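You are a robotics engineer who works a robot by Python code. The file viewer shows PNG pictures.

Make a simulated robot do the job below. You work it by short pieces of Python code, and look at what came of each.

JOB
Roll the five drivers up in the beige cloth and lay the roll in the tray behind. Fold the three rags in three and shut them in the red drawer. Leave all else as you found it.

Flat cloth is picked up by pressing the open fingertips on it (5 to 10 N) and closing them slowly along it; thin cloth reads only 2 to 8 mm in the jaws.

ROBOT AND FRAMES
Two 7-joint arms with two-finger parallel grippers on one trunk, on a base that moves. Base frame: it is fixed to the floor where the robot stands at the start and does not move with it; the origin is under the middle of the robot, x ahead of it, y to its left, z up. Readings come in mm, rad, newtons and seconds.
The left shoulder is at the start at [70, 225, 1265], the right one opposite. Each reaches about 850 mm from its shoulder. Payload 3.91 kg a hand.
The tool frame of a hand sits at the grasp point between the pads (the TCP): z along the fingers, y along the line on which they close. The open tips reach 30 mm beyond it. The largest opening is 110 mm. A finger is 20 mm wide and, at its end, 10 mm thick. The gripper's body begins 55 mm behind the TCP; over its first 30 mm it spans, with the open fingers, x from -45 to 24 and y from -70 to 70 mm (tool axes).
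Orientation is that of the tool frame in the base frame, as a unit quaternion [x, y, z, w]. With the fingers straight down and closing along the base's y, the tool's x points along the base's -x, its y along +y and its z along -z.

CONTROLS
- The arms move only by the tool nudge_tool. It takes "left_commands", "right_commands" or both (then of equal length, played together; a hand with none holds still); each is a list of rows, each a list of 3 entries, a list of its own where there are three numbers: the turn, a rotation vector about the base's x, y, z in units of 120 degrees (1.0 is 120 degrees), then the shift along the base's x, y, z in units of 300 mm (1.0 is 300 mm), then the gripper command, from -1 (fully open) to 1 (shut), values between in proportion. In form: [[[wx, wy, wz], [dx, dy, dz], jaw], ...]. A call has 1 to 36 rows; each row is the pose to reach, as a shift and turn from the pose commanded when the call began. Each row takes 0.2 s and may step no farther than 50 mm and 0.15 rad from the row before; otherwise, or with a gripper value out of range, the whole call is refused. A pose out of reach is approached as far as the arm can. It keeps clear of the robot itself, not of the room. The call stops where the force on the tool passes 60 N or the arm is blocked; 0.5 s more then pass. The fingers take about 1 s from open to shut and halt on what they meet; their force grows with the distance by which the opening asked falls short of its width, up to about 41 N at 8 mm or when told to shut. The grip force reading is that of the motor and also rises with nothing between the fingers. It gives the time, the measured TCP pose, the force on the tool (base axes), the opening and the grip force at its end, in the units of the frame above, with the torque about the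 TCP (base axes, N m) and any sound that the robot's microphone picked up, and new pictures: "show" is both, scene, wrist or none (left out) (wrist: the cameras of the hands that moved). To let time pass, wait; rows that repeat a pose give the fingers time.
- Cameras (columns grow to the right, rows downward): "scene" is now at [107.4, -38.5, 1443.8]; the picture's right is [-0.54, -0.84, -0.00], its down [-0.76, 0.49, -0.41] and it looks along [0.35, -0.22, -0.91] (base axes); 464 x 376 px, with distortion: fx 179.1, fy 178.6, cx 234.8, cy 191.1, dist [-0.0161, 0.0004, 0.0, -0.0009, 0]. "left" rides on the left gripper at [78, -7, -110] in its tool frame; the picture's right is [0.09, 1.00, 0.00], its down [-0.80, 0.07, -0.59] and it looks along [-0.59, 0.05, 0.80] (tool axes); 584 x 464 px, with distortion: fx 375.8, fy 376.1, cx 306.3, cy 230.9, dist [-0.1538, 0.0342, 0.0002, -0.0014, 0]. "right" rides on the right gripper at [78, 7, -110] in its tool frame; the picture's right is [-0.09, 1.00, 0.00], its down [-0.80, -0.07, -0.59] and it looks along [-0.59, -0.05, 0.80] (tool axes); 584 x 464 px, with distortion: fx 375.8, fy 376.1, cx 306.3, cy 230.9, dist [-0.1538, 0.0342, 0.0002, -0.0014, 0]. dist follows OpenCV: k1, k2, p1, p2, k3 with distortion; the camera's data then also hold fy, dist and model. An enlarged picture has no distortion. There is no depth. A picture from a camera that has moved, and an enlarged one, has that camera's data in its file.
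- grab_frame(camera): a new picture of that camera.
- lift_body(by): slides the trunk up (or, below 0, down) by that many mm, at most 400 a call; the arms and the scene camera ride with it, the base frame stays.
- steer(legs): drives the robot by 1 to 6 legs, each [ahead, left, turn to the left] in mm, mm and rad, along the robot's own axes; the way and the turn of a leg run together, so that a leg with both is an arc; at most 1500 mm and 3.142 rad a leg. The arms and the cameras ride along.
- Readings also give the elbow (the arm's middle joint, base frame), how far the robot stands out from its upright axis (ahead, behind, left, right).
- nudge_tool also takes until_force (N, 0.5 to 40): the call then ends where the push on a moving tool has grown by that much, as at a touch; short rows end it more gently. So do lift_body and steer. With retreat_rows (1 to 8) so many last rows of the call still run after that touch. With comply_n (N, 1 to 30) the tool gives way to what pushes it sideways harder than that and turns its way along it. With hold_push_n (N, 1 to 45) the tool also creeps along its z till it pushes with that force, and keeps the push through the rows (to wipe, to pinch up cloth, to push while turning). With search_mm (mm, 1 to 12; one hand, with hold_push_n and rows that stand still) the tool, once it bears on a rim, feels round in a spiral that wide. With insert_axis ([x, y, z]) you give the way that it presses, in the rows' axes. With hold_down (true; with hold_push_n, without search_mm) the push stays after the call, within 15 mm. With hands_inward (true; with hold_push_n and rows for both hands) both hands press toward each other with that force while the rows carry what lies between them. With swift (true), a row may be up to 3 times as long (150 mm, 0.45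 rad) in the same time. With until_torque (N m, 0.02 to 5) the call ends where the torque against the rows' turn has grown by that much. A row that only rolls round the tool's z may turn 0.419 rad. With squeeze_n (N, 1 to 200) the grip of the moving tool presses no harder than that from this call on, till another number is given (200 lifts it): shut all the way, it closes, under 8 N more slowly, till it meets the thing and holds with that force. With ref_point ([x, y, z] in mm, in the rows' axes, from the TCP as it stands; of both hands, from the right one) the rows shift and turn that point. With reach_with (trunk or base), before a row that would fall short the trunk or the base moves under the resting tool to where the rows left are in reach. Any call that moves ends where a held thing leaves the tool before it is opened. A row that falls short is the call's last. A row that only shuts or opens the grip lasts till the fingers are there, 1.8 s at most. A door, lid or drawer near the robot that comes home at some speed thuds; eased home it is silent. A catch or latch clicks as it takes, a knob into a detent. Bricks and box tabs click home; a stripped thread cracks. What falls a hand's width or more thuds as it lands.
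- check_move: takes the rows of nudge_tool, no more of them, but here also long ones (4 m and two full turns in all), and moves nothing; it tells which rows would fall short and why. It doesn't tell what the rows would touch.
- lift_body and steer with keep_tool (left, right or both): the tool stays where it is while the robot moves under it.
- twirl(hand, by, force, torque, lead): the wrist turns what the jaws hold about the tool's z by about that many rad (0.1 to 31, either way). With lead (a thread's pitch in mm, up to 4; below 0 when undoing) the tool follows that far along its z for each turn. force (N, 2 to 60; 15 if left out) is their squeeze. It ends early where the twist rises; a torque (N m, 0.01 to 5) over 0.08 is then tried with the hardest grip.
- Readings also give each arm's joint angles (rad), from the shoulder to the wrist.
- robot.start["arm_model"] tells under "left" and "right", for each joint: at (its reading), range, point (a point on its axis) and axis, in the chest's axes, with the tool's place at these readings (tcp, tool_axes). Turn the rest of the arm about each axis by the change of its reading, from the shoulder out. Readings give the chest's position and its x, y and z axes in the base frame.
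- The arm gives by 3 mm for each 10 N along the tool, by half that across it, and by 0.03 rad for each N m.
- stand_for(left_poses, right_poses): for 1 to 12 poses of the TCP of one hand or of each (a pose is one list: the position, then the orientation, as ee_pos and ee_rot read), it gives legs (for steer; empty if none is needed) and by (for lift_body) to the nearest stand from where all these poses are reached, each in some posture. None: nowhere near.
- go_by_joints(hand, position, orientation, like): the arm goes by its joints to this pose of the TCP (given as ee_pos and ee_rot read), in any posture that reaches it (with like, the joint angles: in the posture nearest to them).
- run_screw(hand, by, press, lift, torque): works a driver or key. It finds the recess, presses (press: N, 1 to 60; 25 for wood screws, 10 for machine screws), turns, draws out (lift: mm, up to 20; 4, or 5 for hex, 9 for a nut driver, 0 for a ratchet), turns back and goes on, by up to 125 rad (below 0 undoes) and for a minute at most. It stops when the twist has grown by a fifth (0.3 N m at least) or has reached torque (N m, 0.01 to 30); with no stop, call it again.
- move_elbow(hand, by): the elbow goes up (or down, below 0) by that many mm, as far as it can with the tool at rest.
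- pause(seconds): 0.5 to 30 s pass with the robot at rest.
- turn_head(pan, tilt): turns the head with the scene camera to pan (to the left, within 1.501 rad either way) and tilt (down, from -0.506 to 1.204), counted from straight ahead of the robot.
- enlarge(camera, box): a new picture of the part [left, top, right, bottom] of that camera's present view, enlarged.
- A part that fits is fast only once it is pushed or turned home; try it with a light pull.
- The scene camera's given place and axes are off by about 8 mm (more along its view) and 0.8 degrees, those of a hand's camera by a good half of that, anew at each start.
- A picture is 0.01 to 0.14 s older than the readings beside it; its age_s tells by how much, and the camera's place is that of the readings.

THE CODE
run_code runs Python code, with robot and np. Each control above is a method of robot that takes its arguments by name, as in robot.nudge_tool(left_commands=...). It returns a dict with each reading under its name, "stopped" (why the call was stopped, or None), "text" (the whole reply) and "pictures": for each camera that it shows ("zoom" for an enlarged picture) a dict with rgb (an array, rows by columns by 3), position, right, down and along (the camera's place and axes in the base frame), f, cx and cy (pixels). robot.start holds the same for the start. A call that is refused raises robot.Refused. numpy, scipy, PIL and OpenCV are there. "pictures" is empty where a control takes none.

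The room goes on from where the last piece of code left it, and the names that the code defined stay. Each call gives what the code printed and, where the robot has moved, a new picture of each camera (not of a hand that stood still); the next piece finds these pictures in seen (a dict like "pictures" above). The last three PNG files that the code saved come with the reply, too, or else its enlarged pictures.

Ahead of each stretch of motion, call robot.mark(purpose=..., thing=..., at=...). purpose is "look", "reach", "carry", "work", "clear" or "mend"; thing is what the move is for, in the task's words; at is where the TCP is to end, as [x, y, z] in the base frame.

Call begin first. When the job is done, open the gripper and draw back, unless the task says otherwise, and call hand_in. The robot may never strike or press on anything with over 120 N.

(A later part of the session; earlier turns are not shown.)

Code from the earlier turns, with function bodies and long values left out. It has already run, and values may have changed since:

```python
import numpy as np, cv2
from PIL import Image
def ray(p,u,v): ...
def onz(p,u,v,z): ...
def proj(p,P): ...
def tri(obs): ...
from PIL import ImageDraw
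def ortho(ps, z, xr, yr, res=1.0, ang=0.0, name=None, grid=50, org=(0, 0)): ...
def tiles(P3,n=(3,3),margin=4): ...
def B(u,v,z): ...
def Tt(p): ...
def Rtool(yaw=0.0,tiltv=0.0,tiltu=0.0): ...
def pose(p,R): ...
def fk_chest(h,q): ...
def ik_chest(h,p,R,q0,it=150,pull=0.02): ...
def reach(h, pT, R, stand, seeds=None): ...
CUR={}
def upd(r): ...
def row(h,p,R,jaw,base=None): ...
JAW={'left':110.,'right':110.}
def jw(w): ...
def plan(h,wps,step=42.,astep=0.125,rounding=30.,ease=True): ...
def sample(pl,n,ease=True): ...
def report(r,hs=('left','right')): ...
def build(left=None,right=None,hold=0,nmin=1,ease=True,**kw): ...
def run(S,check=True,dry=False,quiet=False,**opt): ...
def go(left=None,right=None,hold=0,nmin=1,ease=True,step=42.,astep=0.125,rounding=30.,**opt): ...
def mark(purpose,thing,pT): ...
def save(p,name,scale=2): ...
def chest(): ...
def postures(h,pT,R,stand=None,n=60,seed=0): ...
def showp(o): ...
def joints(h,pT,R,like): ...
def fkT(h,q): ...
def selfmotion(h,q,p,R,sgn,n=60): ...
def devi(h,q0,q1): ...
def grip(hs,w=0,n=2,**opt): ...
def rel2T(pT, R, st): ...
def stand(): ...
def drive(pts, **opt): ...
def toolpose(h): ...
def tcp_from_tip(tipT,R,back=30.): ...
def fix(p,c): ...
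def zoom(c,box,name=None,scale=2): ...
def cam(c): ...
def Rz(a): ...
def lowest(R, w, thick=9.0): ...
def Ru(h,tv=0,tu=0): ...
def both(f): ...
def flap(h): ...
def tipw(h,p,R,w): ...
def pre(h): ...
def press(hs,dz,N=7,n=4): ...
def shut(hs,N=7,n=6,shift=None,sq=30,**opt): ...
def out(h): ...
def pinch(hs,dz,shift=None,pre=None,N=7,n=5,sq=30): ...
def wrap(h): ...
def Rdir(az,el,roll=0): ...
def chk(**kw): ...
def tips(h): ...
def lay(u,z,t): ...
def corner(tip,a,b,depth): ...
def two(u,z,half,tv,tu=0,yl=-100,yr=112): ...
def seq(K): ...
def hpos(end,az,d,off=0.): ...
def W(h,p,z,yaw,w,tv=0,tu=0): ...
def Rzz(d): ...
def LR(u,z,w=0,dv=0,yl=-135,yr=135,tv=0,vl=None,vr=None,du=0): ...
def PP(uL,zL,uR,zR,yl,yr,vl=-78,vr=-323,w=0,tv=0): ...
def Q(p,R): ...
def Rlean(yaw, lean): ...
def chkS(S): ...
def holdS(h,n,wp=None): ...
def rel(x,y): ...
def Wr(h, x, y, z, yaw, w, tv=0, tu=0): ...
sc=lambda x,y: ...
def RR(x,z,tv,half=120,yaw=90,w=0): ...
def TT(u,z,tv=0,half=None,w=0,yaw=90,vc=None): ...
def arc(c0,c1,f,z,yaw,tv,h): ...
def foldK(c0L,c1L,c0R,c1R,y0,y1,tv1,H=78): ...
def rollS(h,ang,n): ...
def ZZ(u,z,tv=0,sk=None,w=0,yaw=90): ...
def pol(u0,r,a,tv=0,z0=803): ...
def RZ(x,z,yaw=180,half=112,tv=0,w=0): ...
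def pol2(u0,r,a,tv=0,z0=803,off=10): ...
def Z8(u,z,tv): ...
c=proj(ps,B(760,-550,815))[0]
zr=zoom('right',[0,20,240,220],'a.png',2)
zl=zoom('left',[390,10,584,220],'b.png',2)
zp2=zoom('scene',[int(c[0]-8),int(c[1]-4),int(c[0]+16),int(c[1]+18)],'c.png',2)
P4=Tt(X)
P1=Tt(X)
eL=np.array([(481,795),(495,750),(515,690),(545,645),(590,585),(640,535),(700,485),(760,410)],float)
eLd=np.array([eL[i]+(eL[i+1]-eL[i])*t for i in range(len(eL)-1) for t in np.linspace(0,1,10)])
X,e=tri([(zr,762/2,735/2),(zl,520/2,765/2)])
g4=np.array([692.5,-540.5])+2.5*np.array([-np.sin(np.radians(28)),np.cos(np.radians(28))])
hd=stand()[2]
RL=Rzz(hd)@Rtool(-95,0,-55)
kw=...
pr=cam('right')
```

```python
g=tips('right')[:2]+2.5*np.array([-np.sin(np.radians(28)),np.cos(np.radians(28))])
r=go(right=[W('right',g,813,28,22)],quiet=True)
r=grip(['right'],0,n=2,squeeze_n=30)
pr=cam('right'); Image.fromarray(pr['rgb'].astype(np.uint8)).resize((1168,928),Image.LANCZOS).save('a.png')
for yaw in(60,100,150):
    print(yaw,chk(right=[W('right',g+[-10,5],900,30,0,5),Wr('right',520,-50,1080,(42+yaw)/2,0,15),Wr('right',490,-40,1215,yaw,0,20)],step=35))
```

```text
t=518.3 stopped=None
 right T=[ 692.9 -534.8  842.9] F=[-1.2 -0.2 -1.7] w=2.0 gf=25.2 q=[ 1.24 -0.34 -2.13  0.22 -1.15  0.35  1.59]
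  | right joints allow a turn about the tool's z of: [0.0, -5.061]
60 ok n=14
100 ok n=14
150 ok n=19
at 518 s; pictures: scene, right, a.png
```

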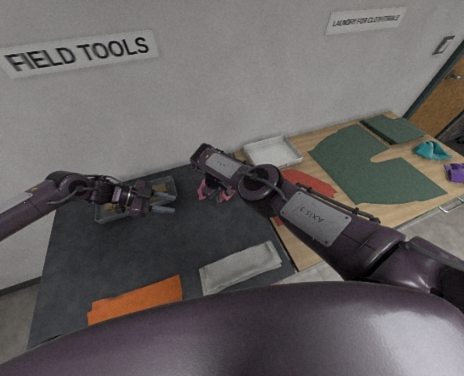

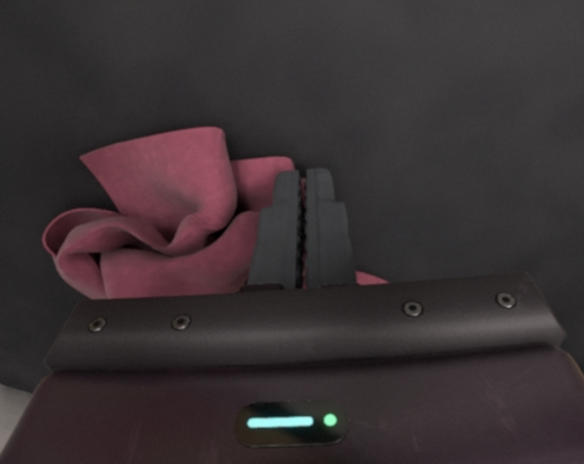

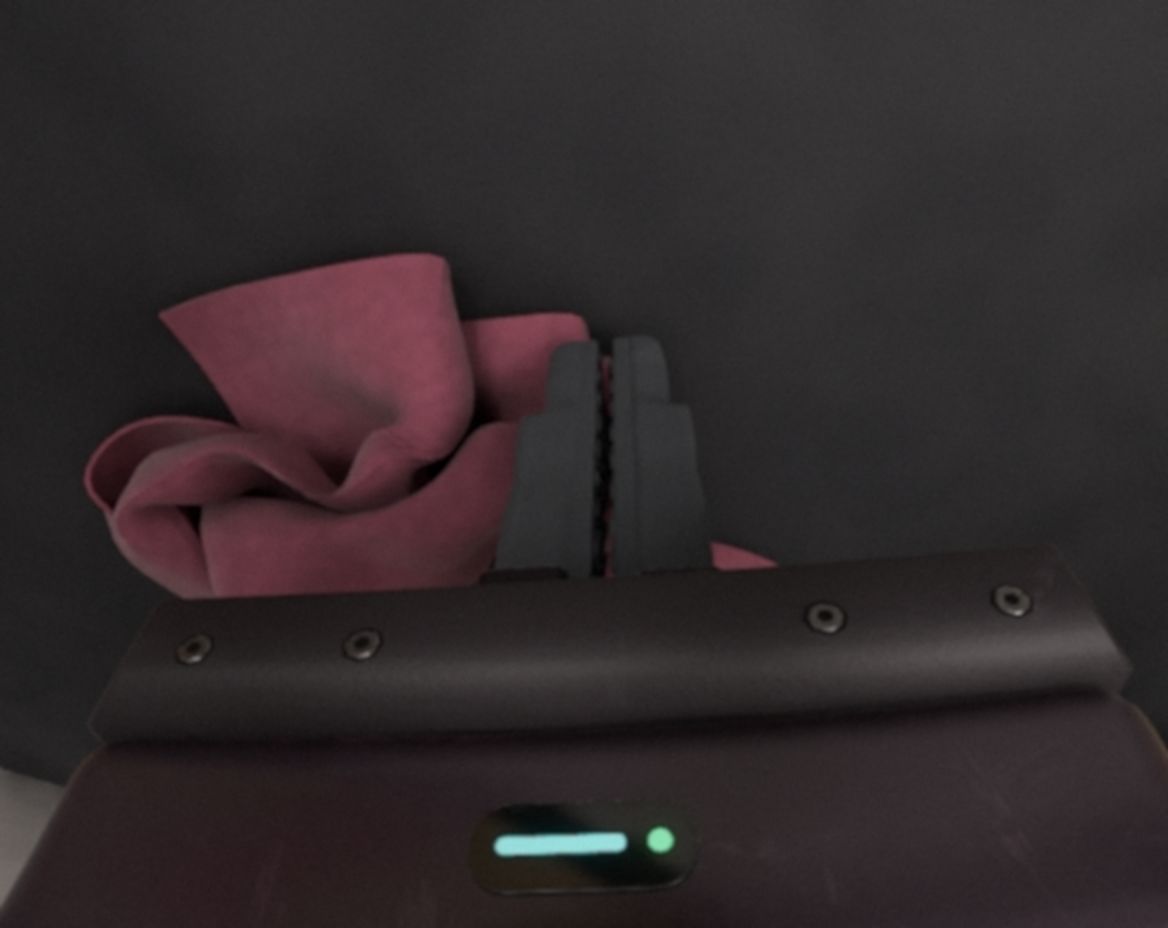

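```python
mark('work','pink rag',(*rel(490,-40),1230))
r=go(right=[W('right',g+[-10,5],900,30,0,5),Wr('right',505,-50,1060,66,0,15),Wr('right',490,-40,1205,90,0,20)],step=32)
r=robot.pause(seconds=3); upd(r)
z=zoom('scene',[160,125,290,260],'a.png',2)
pl=cam('left');pr=cam('right')
```

```text
t=522.5 stopped=None
 right T=[ 581.6 -552.7 1234. ] F=[-1.1 -0.2 -1. ] w=2.0 gf=24.1 q=[ 2.44  0.33 -1.98  1.89 -1.2   0.4   1.54]
  | right joints allow a turn about the tool's z of: [1.571, -4.887]
at 526 s; pictures: scene, right, a.png
```

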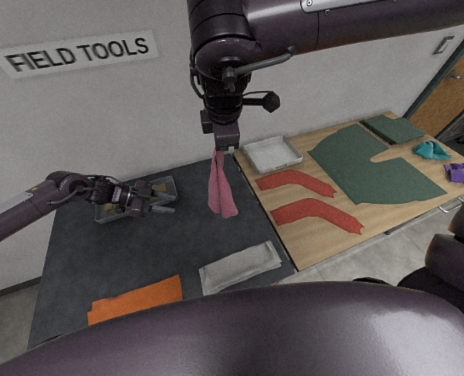

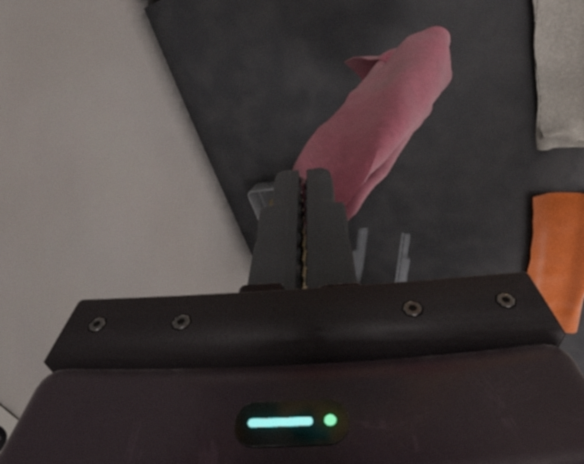

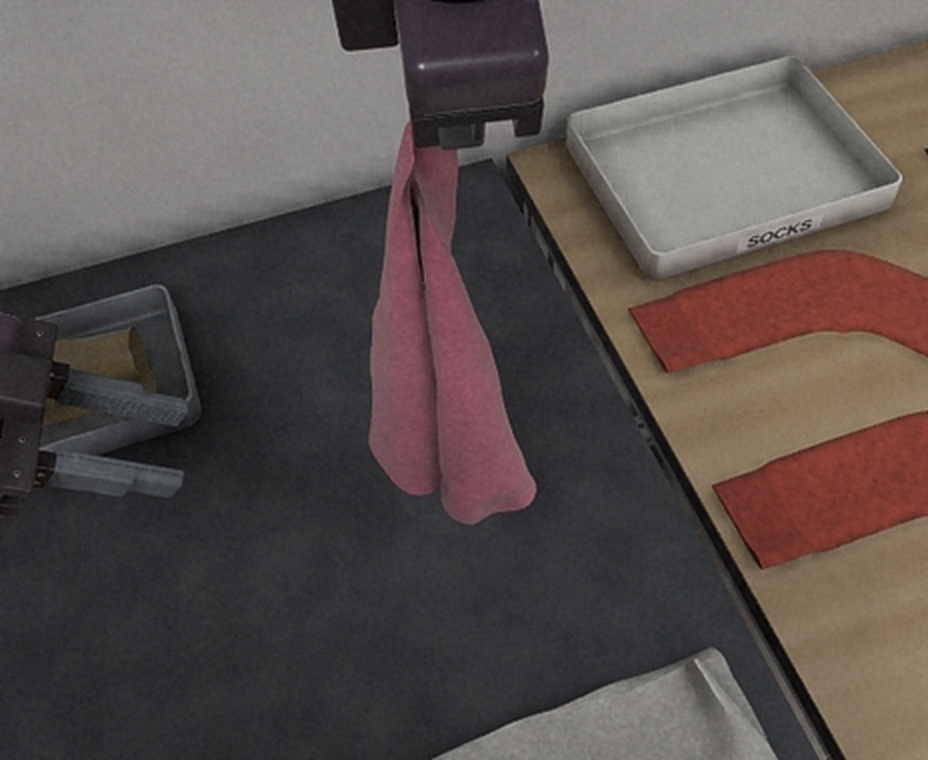

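```python
pl=cam('left');pr=cam('right')
Image.fromarray(pl['rgb'].astype(np.uint8)).resize((1168,928),Image.LANCZOS).save('a.png')
zl=zoom('left',[170,0,400,200],'b.png',2)
zr=zoom('right',[280,10,500,220],'c.png',2)
```

```text
at 526 s; pictures: a.png, b.png, c.png
```

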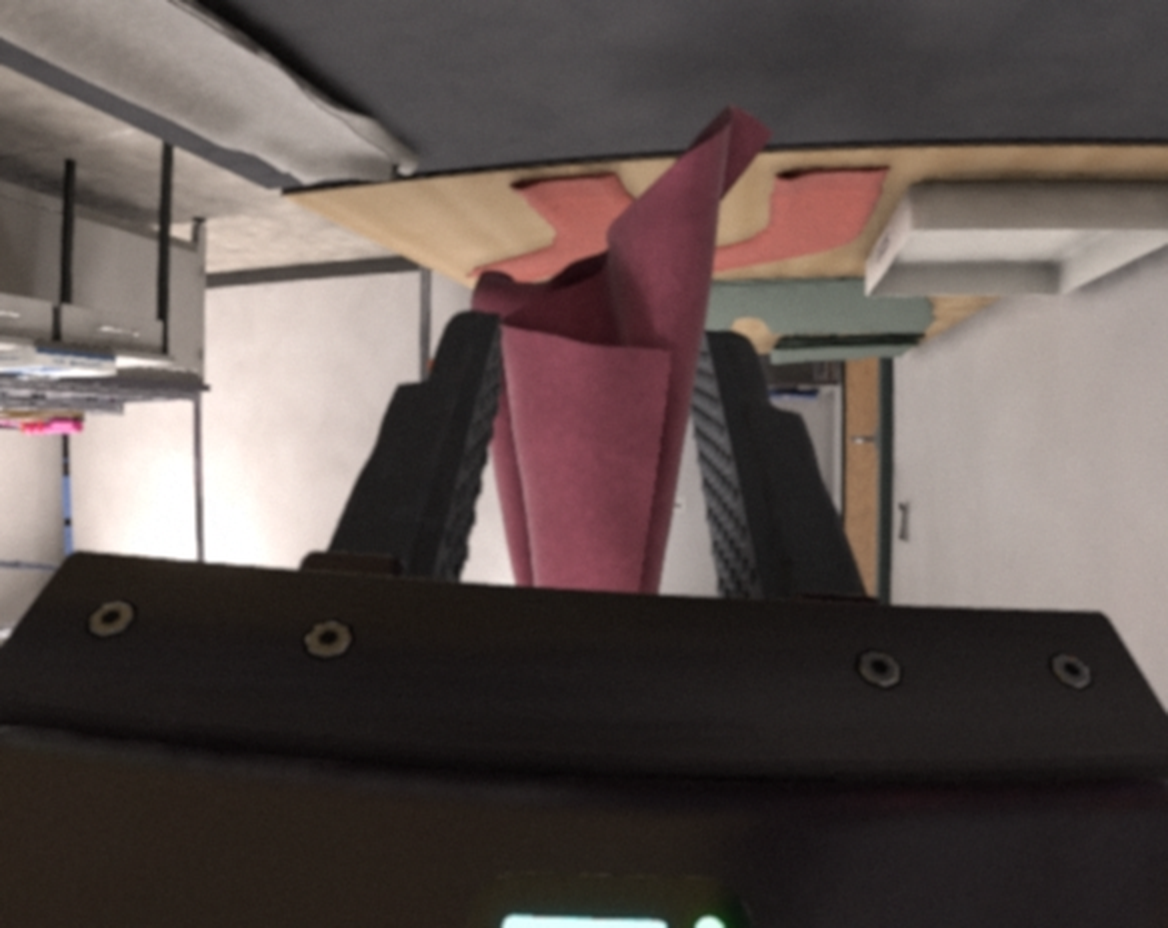

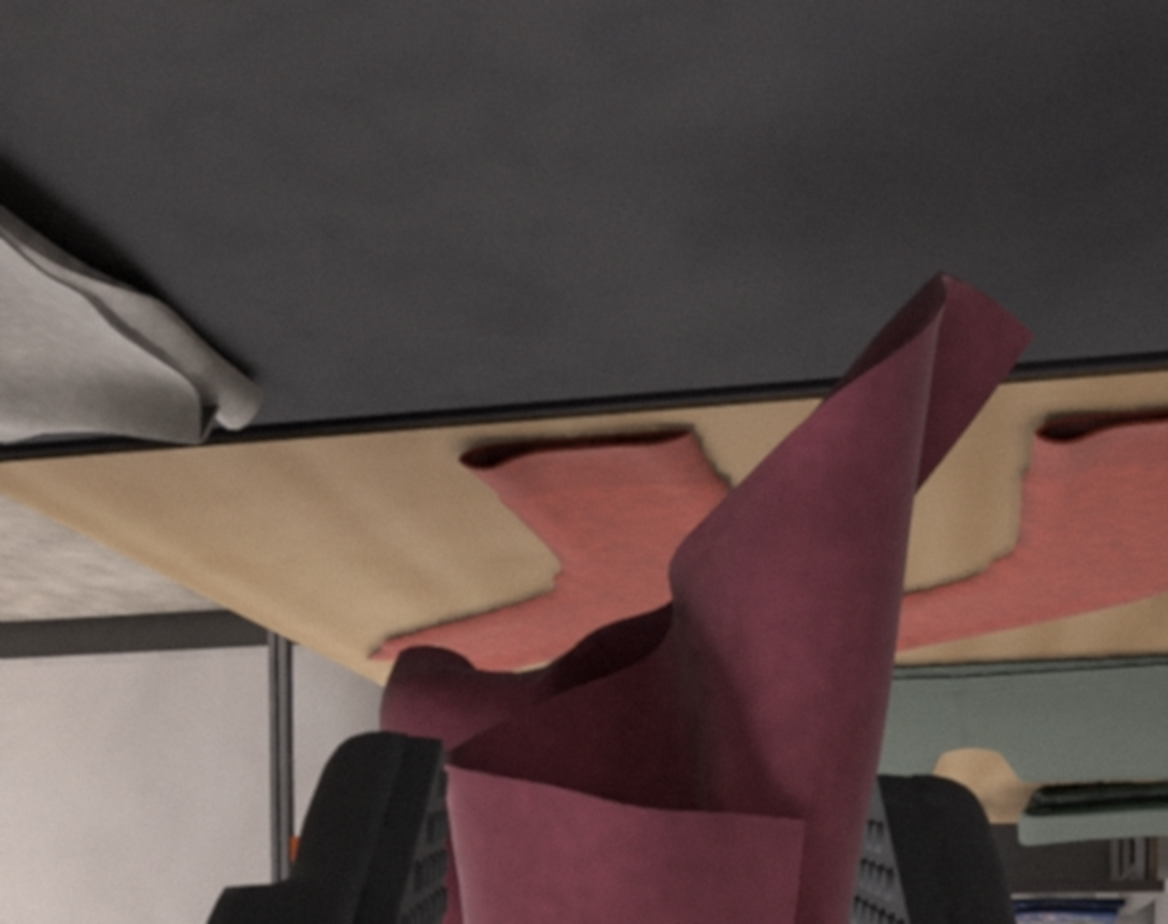

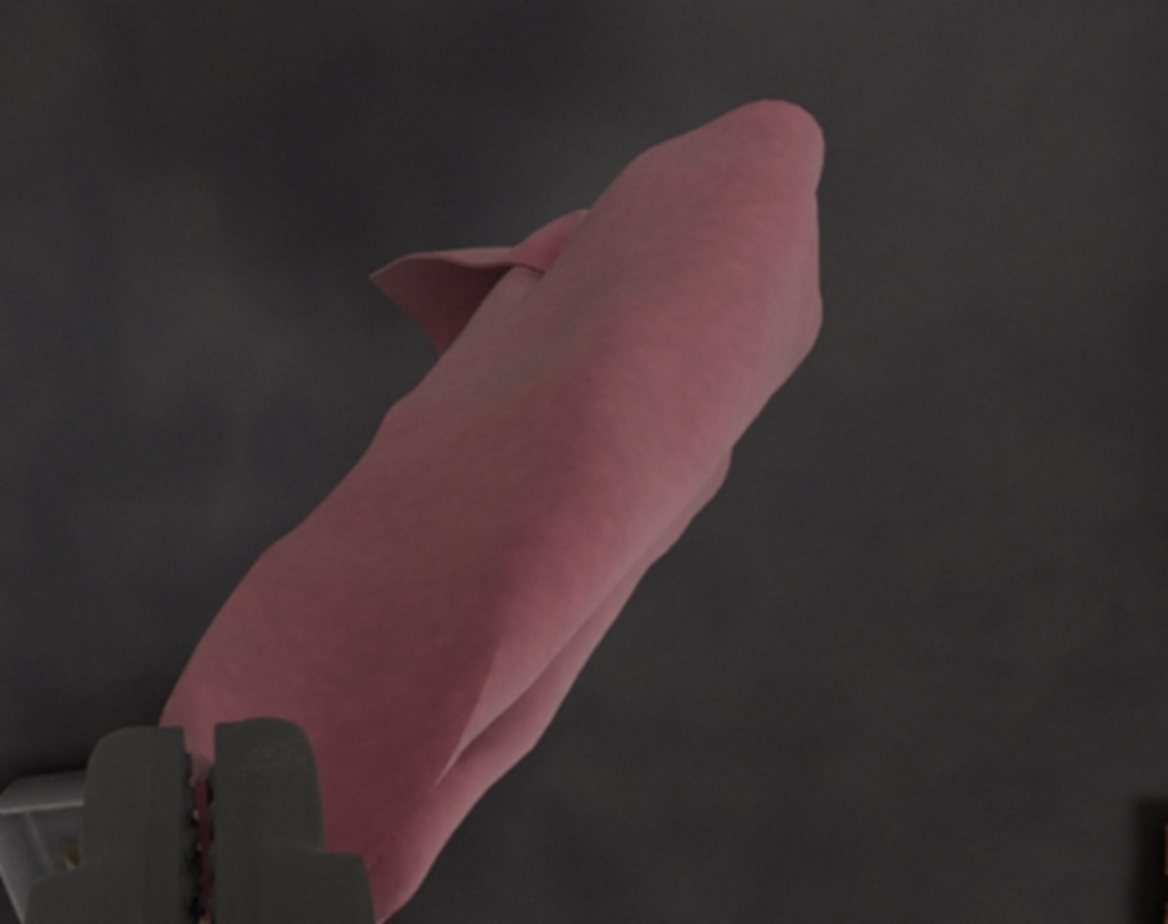

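```python
print(CUR, JAW)
from PIL import Image
ps={c:cam(c) for c in ['scene','left','right']}
for c in ps: Image.fromarray(ps[c]['rgb']).resize((ps[c]['rgb'].shape[1]*2,ps[c]['rgb'].shape[0]*2),Image.LANCZOS).save(f'v_{c}.png')
```

```text
{'left': (array([ 685.4, -233.1,  992.6]), array([[ 0.1,  1. , -0. ],
       [ 0.6, -0.1, -0.8],
       [-0.8,  0.1, -0.6]])), 'leftq': array([ 1.2,  1.1, -1.5,  1.6, -0.8,  0.6,  0.5]), 'right': (array([ 666.2, -447.1, 1233.9]), array([[-0.1, -0.9,  0.3],
       [-1. ,  0. , -0. ],
       [-0. , -0.3, -0.9]])), 'rightq': array([ 2.4,  0.3, -2. ,  1.9, -1.2,  0.4,  1.5])} {'left': 40.0, 'right': 0.0}
at 526 s; pictures: v_scene.png, v_left.png, v_right.png
```

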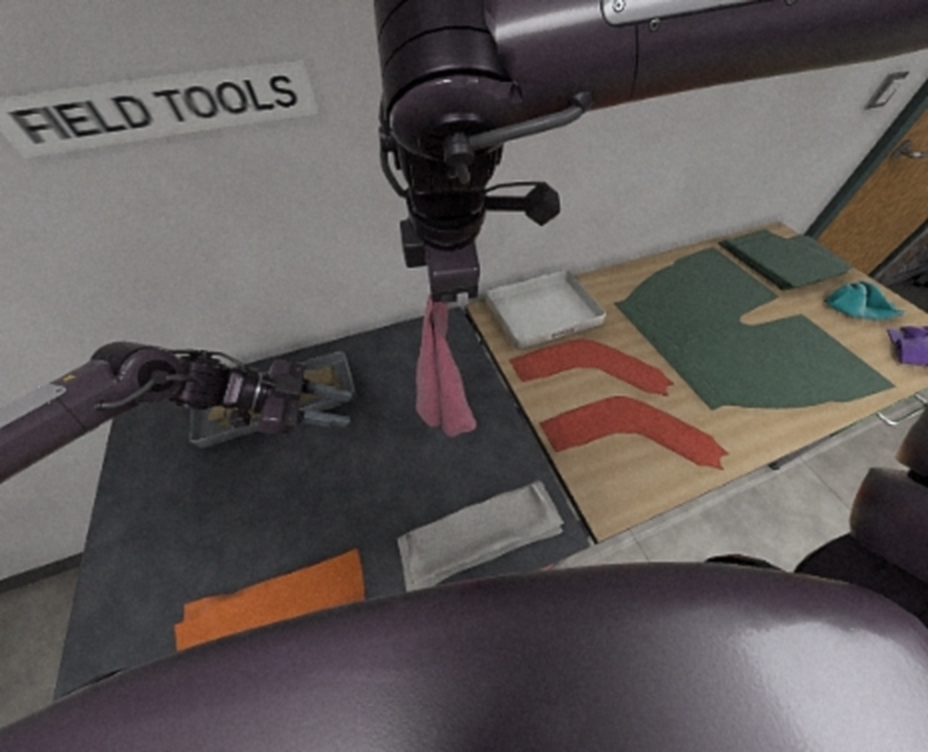

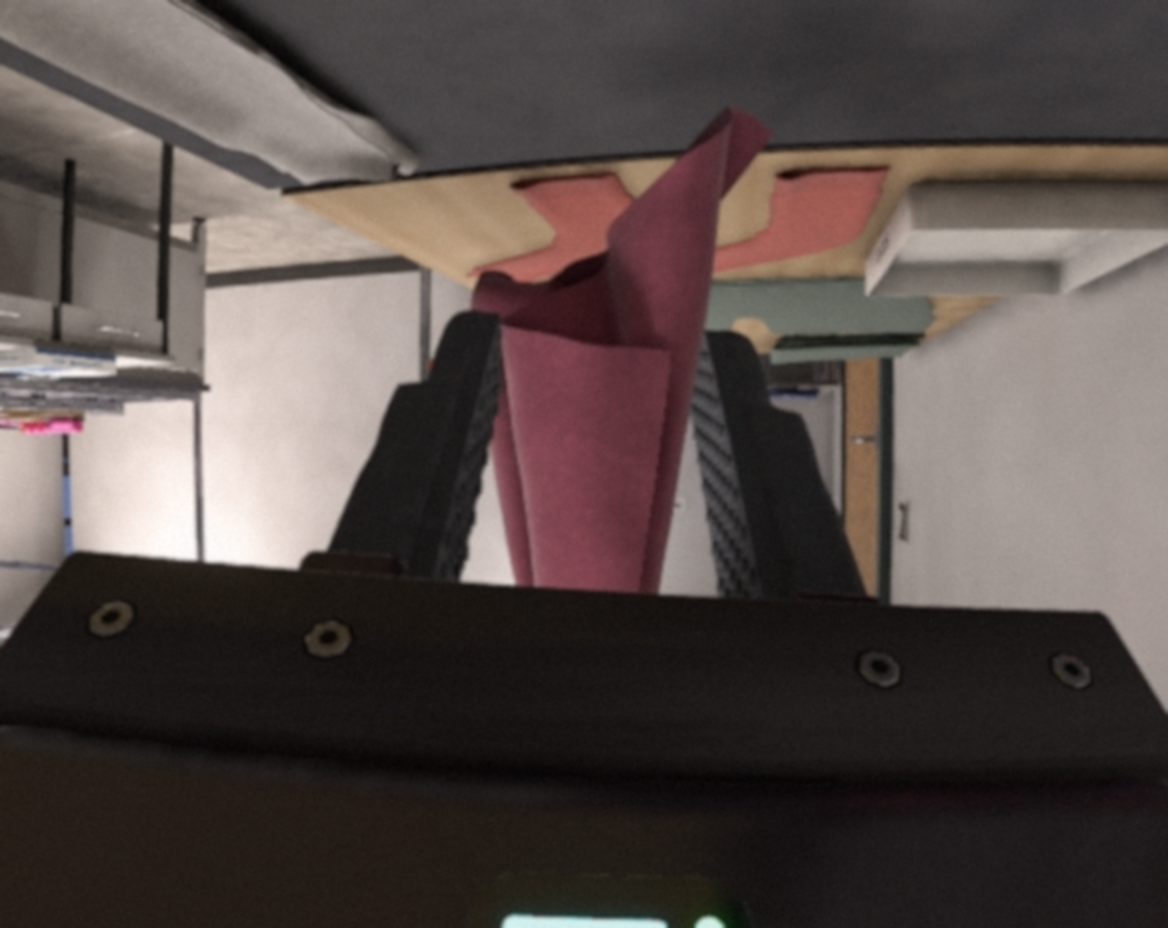

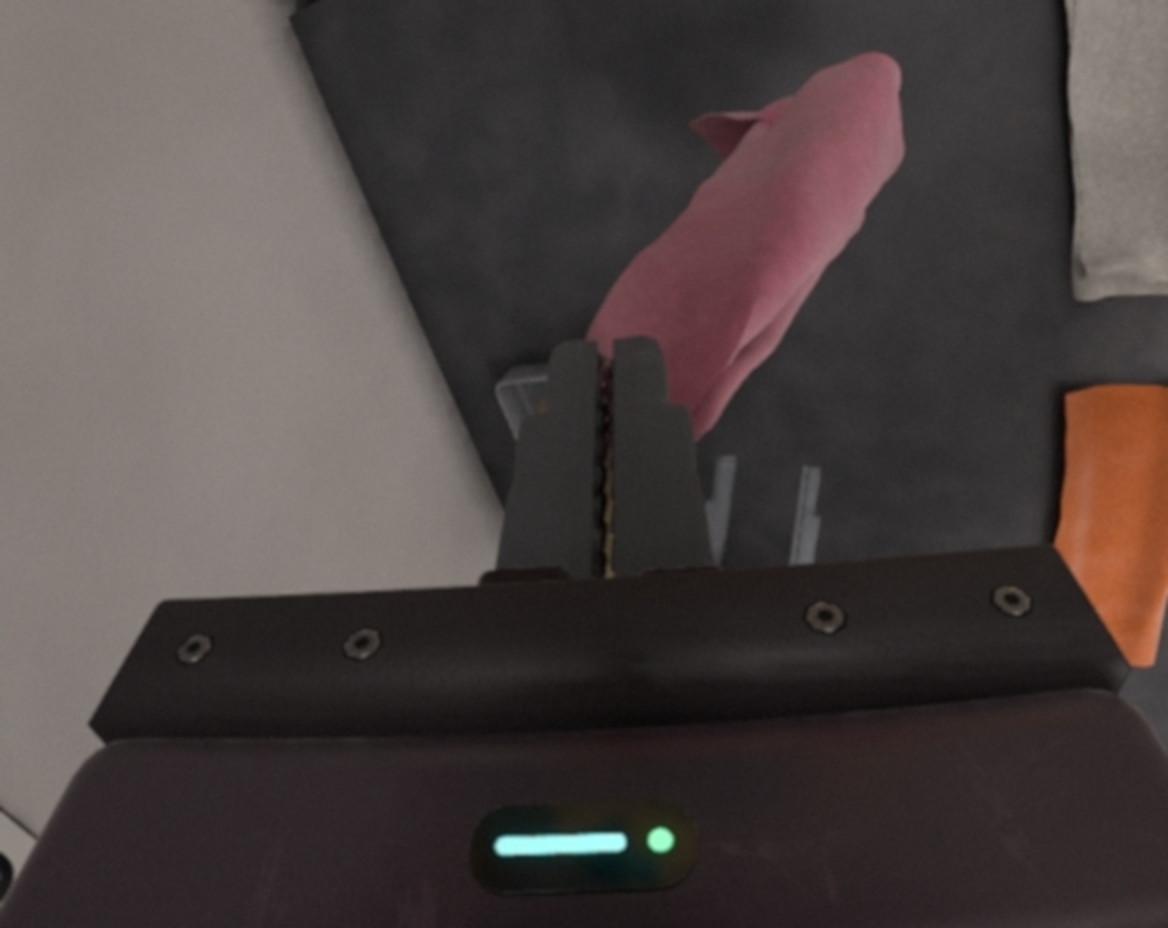

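```python
zl=zoom('left',[200,20,420,320],'zl.png',scale=1)
zs=zoom('scene',[180,130,270,230],'zs.png',scale=1)
print(zl['rgb'].shape, zs['rgb'].shape)
```

```text
(462, 584, 3) (380, 464, 3)
at 526 s; pictures: zl.png, zs.png
```

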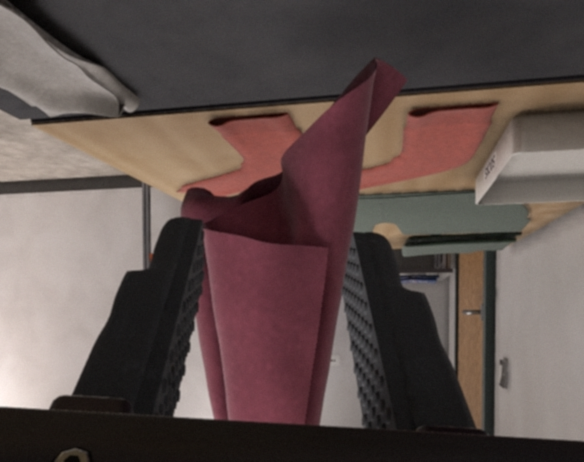

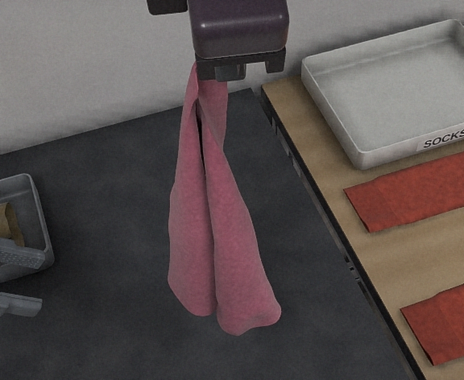

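```python
mark('work','pink rag',Tt(CUR['right'][0]))
S={'right':rollS('right',-np.radians(70),12)}
print(chkS(S))
r=run(S,check=False)
r=robot.pause(seconds=3); upd(r)
zl=zoom('left',[200,20,420,260],'zl.png',scale=2)
zs=zoom('scene',[180,130,270,230],'zs.png',scale=2)
pr=cam('right'); Image.fromarray(pr['rgb']).resize((1168,928),Image.LANCZOS).save('v_right.png')
```

```text
ok
t=528.4 stopped=None
 right T=[ 581.1 -552.3 1233.9] F=[-0.6 -0.7 -1. ] w=2.0 gf=24.6 q=[ 2.56  0.28 -2.11  1.91 -1.04  0.47  0.37]
  | right joints allow a turn about the tool's z of: [2.793, -3.665]
at 531 s; pictures: scene, right, zl.png, zs.png, v_right.png
```

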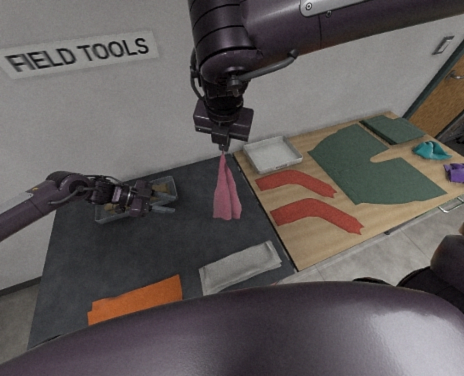

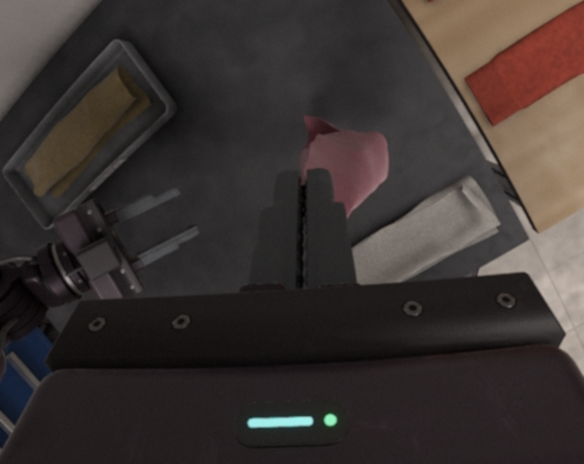

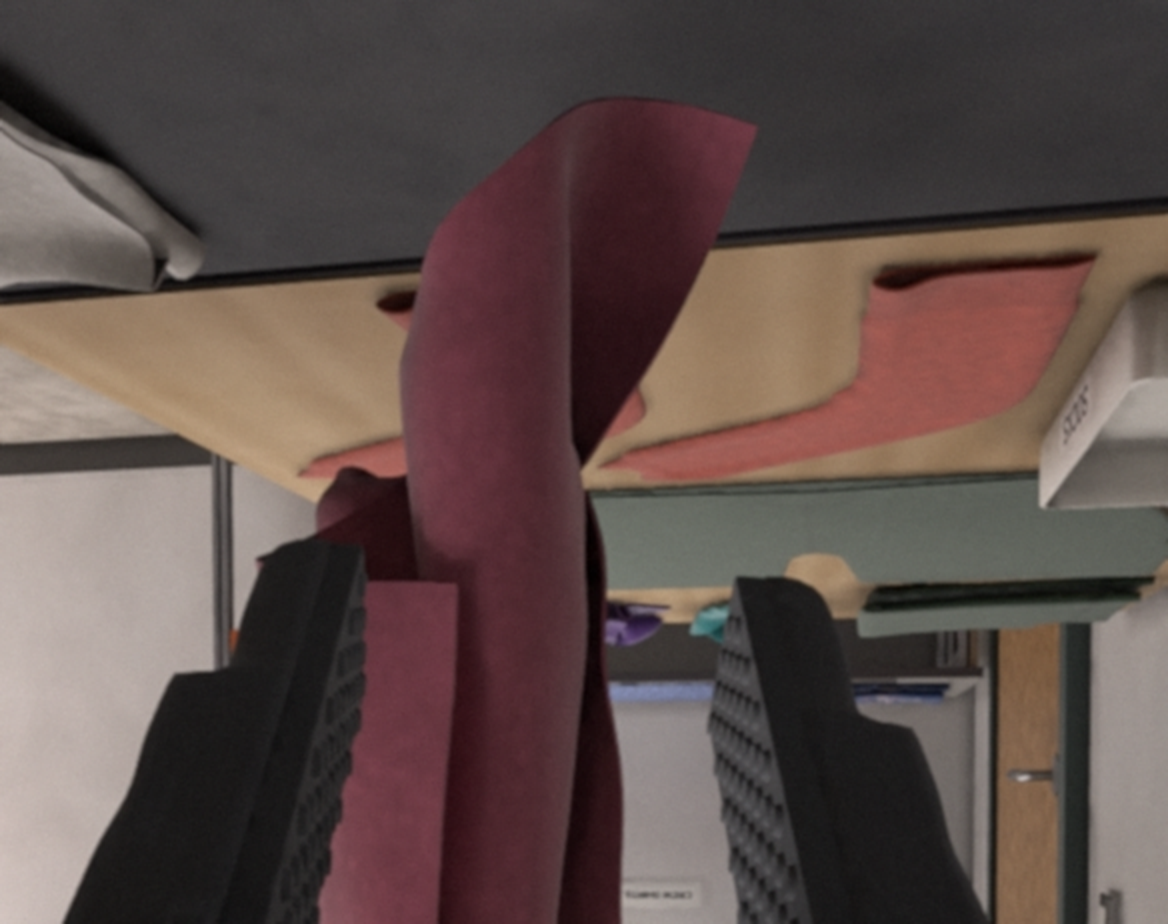

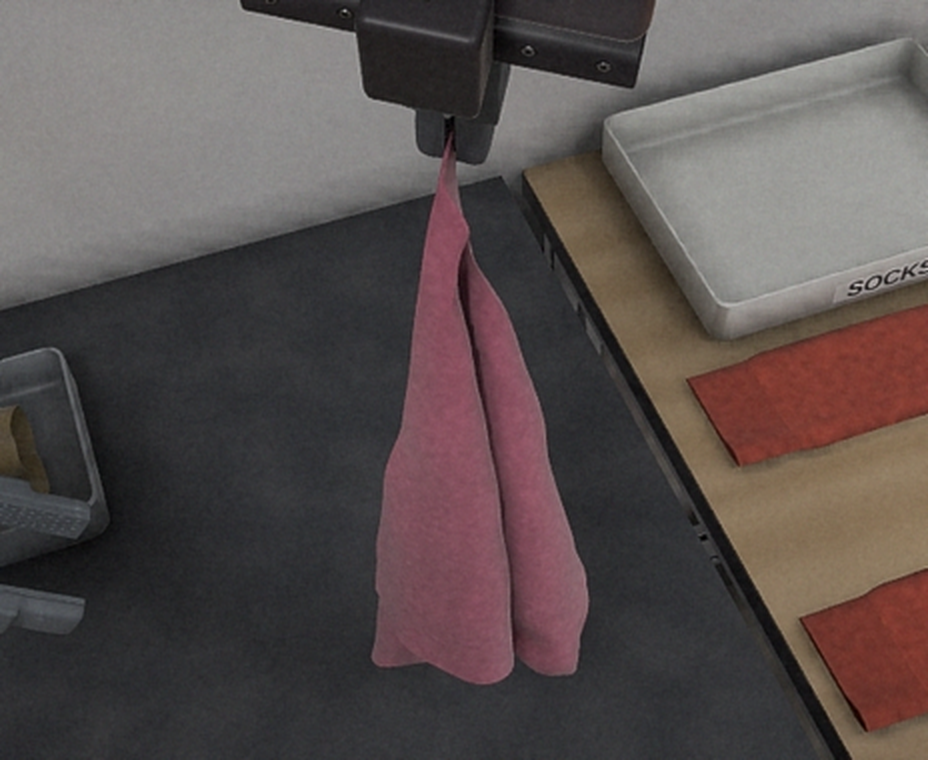

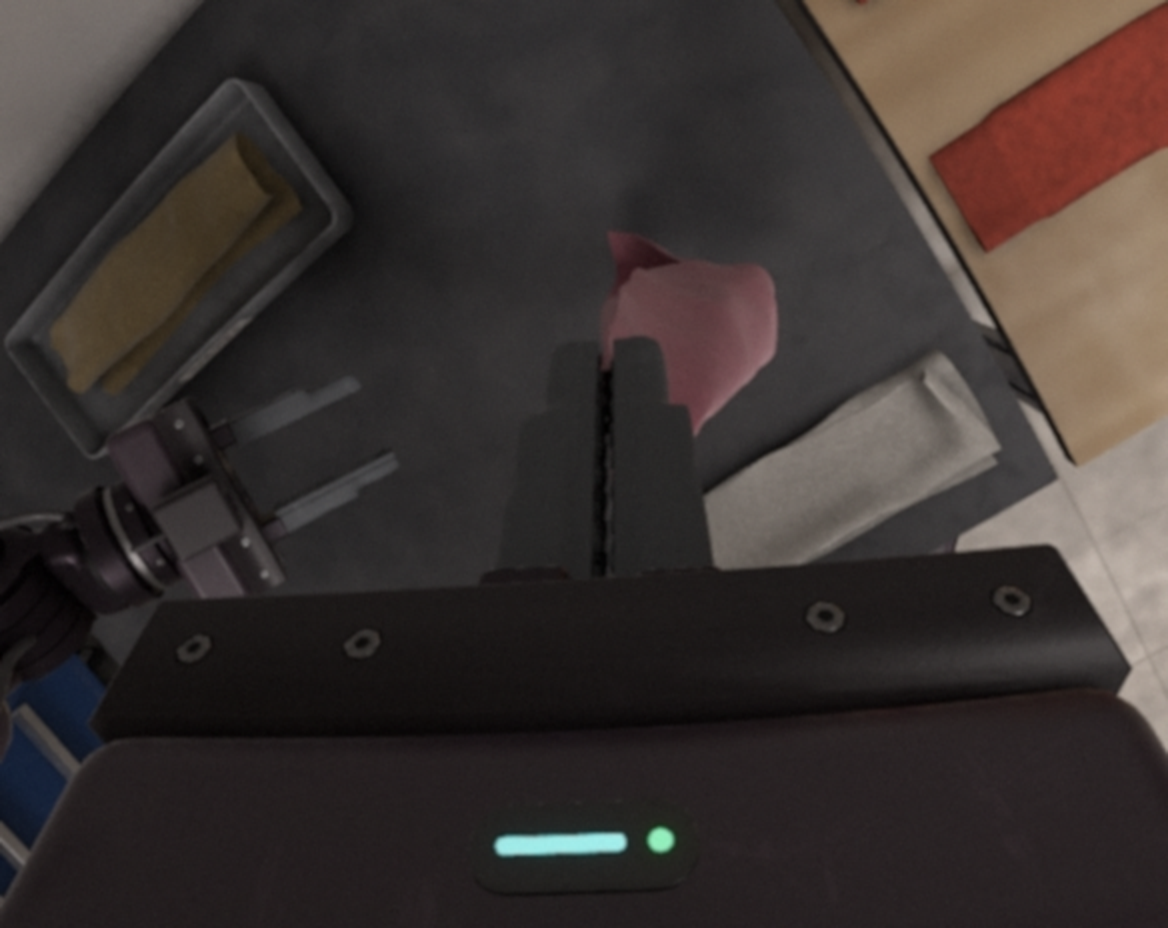

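```python
zl=zoom('left',[240,130,340,210],'zl.png',scale=2)
zs=zoom('scene',[200,170,260,225],'zs.png',scale=2)
def enh(fn,g=0.7):
    a=np.asarray(Image.open(fn)).astype(float)/255; a=(a-a.min())/(np.percentile(a,99.5)-a.min()); Image.fromarray((np.clip(a,0,1)**g*255).astype(np.uint8)).save(fn)
enh('zl.png'); enh('zs.png',1.0)
```

```text
at 531 s; pictures: zl.png, zs.png
```

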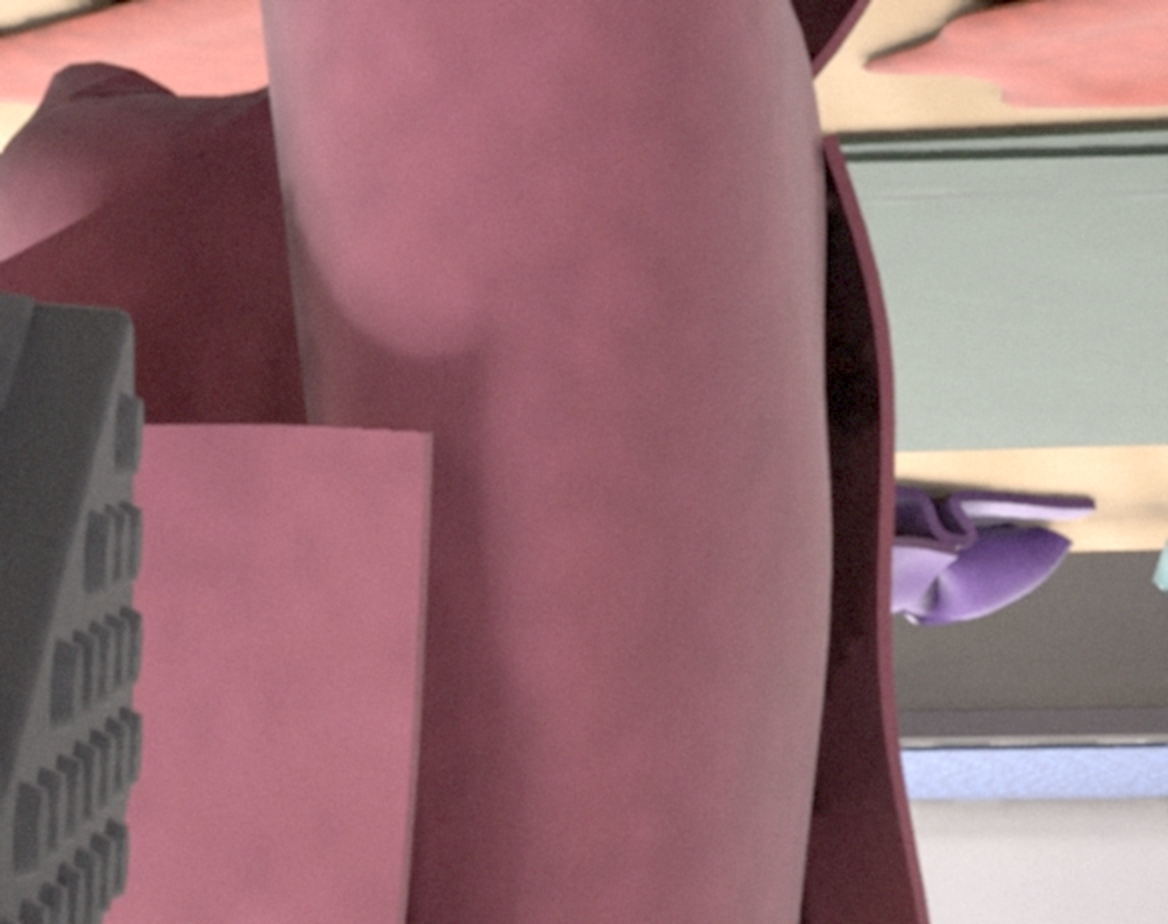

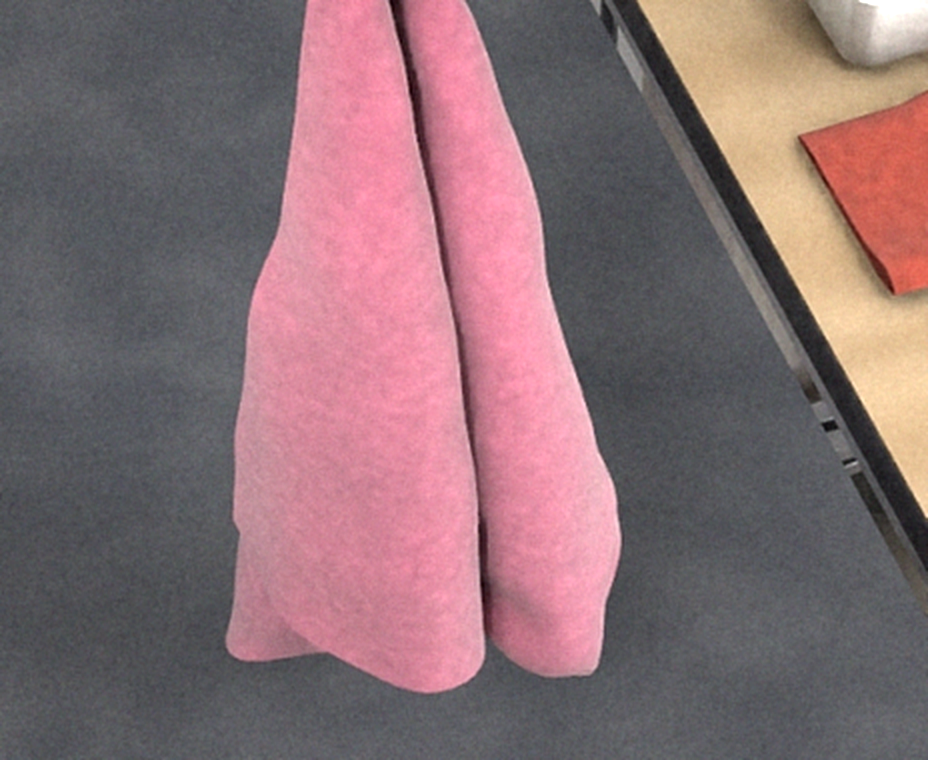

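```python
def torel(P):
    p=Tt(P); u,v,h=stand(); a=np.radians(h); d=p[:2]-[u,v]
    return np.round(np.array([d[0]*np.cos(a)+d[1]*np.sin(a),-d[0]*np.sin(a)+d[1]*np.cos(a),p[2]]),1)
X,e=tri([(zl,432/2,433/2),(zs,235/2,522/2)]); print('corner',torel(X),e)
print('cam left',torel(zl['position']),'scene',torel(zs['position']),'right tip',torel(CUR['right'][0]+30*CUR['right'][1][:,2]))
# epipolar: left ray of corner in scene picture
I=Image.open('zs.png').convert('RGB'); d=ImageDraw.Draw(I)
def epi(pa,x,y,pb,d,col,sc=2,rng=range(220,400,10)):
    o,dd=ray(pa,x,y)
    for t in rng:
        q=proj(pb,o+dd*t)[0]*sc; d.ellipse([q[0]-2,q[1]-2,q[0]+2,q[1]+2],fill=col)
        if t%20==0: d.text((q[0]+3,q[1]-12),str(t),fill=col)
epi(zl,432/2,433/2,zs,d,(255,255,0)); epi(zl,150/2,425/2,zs,d,(0,255,255)); epi(zl,830/2,137/2,zs,d,(0,255,0)); epi(zl,100/2,63/2,zs,d,(255,255,255))
I.save('zs2.png')
for t in (260,280,300,320,340): o,dd=ray(zl,432/2,433/2); print(t,torel(o+dd*t))
```

```text
corner [465.   15.8 949.2] [np.float64(2.8), np.float64(2.8)]
cam left [491.2 308.6 993. ] scene [ 134.6   -8.9 1502.4] right tip [ 488.4  -40.  1205.7]
260 [470.4  52.1 955.9]
280 [468.8  32.3 953. ]
300 [467.2  12.6 950.2]
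320 [465.6  -7.1 947.3]
340 [464.  -26.8 944.5]
at 531 s; pictures: zs2.png
```

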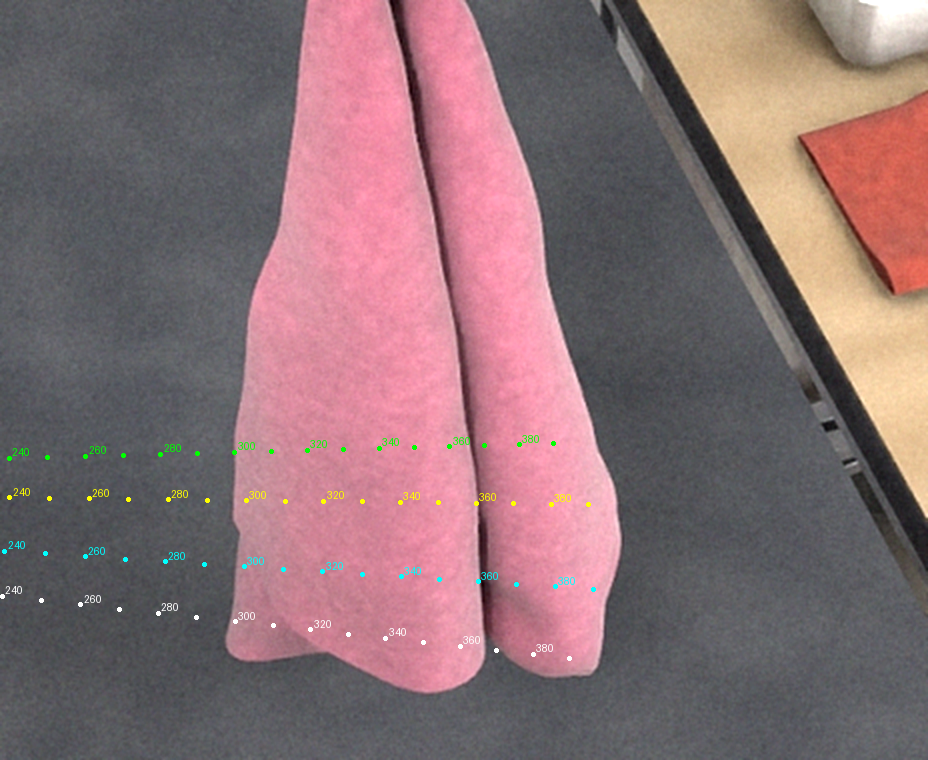

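```python
mark('work','pink rag',Tt(CUR['right'][0]))
S={'right':rollS('right',-np.radians(40),8)}
print(chkS(S))
r=run(S,check=False)
r=robot.pause(seconds=3); upd(r)
zl=zoom('left',[220,60,400,240],'zl.png',scale=2); enh('zl.png',0.8)
zs=zoom('scene',[190,140,270,230],'zs.png',scale=2)
pr=cam('right'); Image.fromarray(pr['rgb']).resize((1168,928),Image.LANCZOS).save('v_right.png')
```

```text
ok
t=533.5 stopped=None
 right T=[ 581.4 -552.7 1233.6] F=[-0.5  0.8 -1.1] w=2.0 gf=24.6 q=[ 2.6   0.26 -2.15  1.92 -0.99  0.49 -0.31]
  | right joints allow a turn about the tool's z of: [3.491, -2.967]
at 537 s; pictures: scene, right, zl.png, zs.png, v_right.png
```

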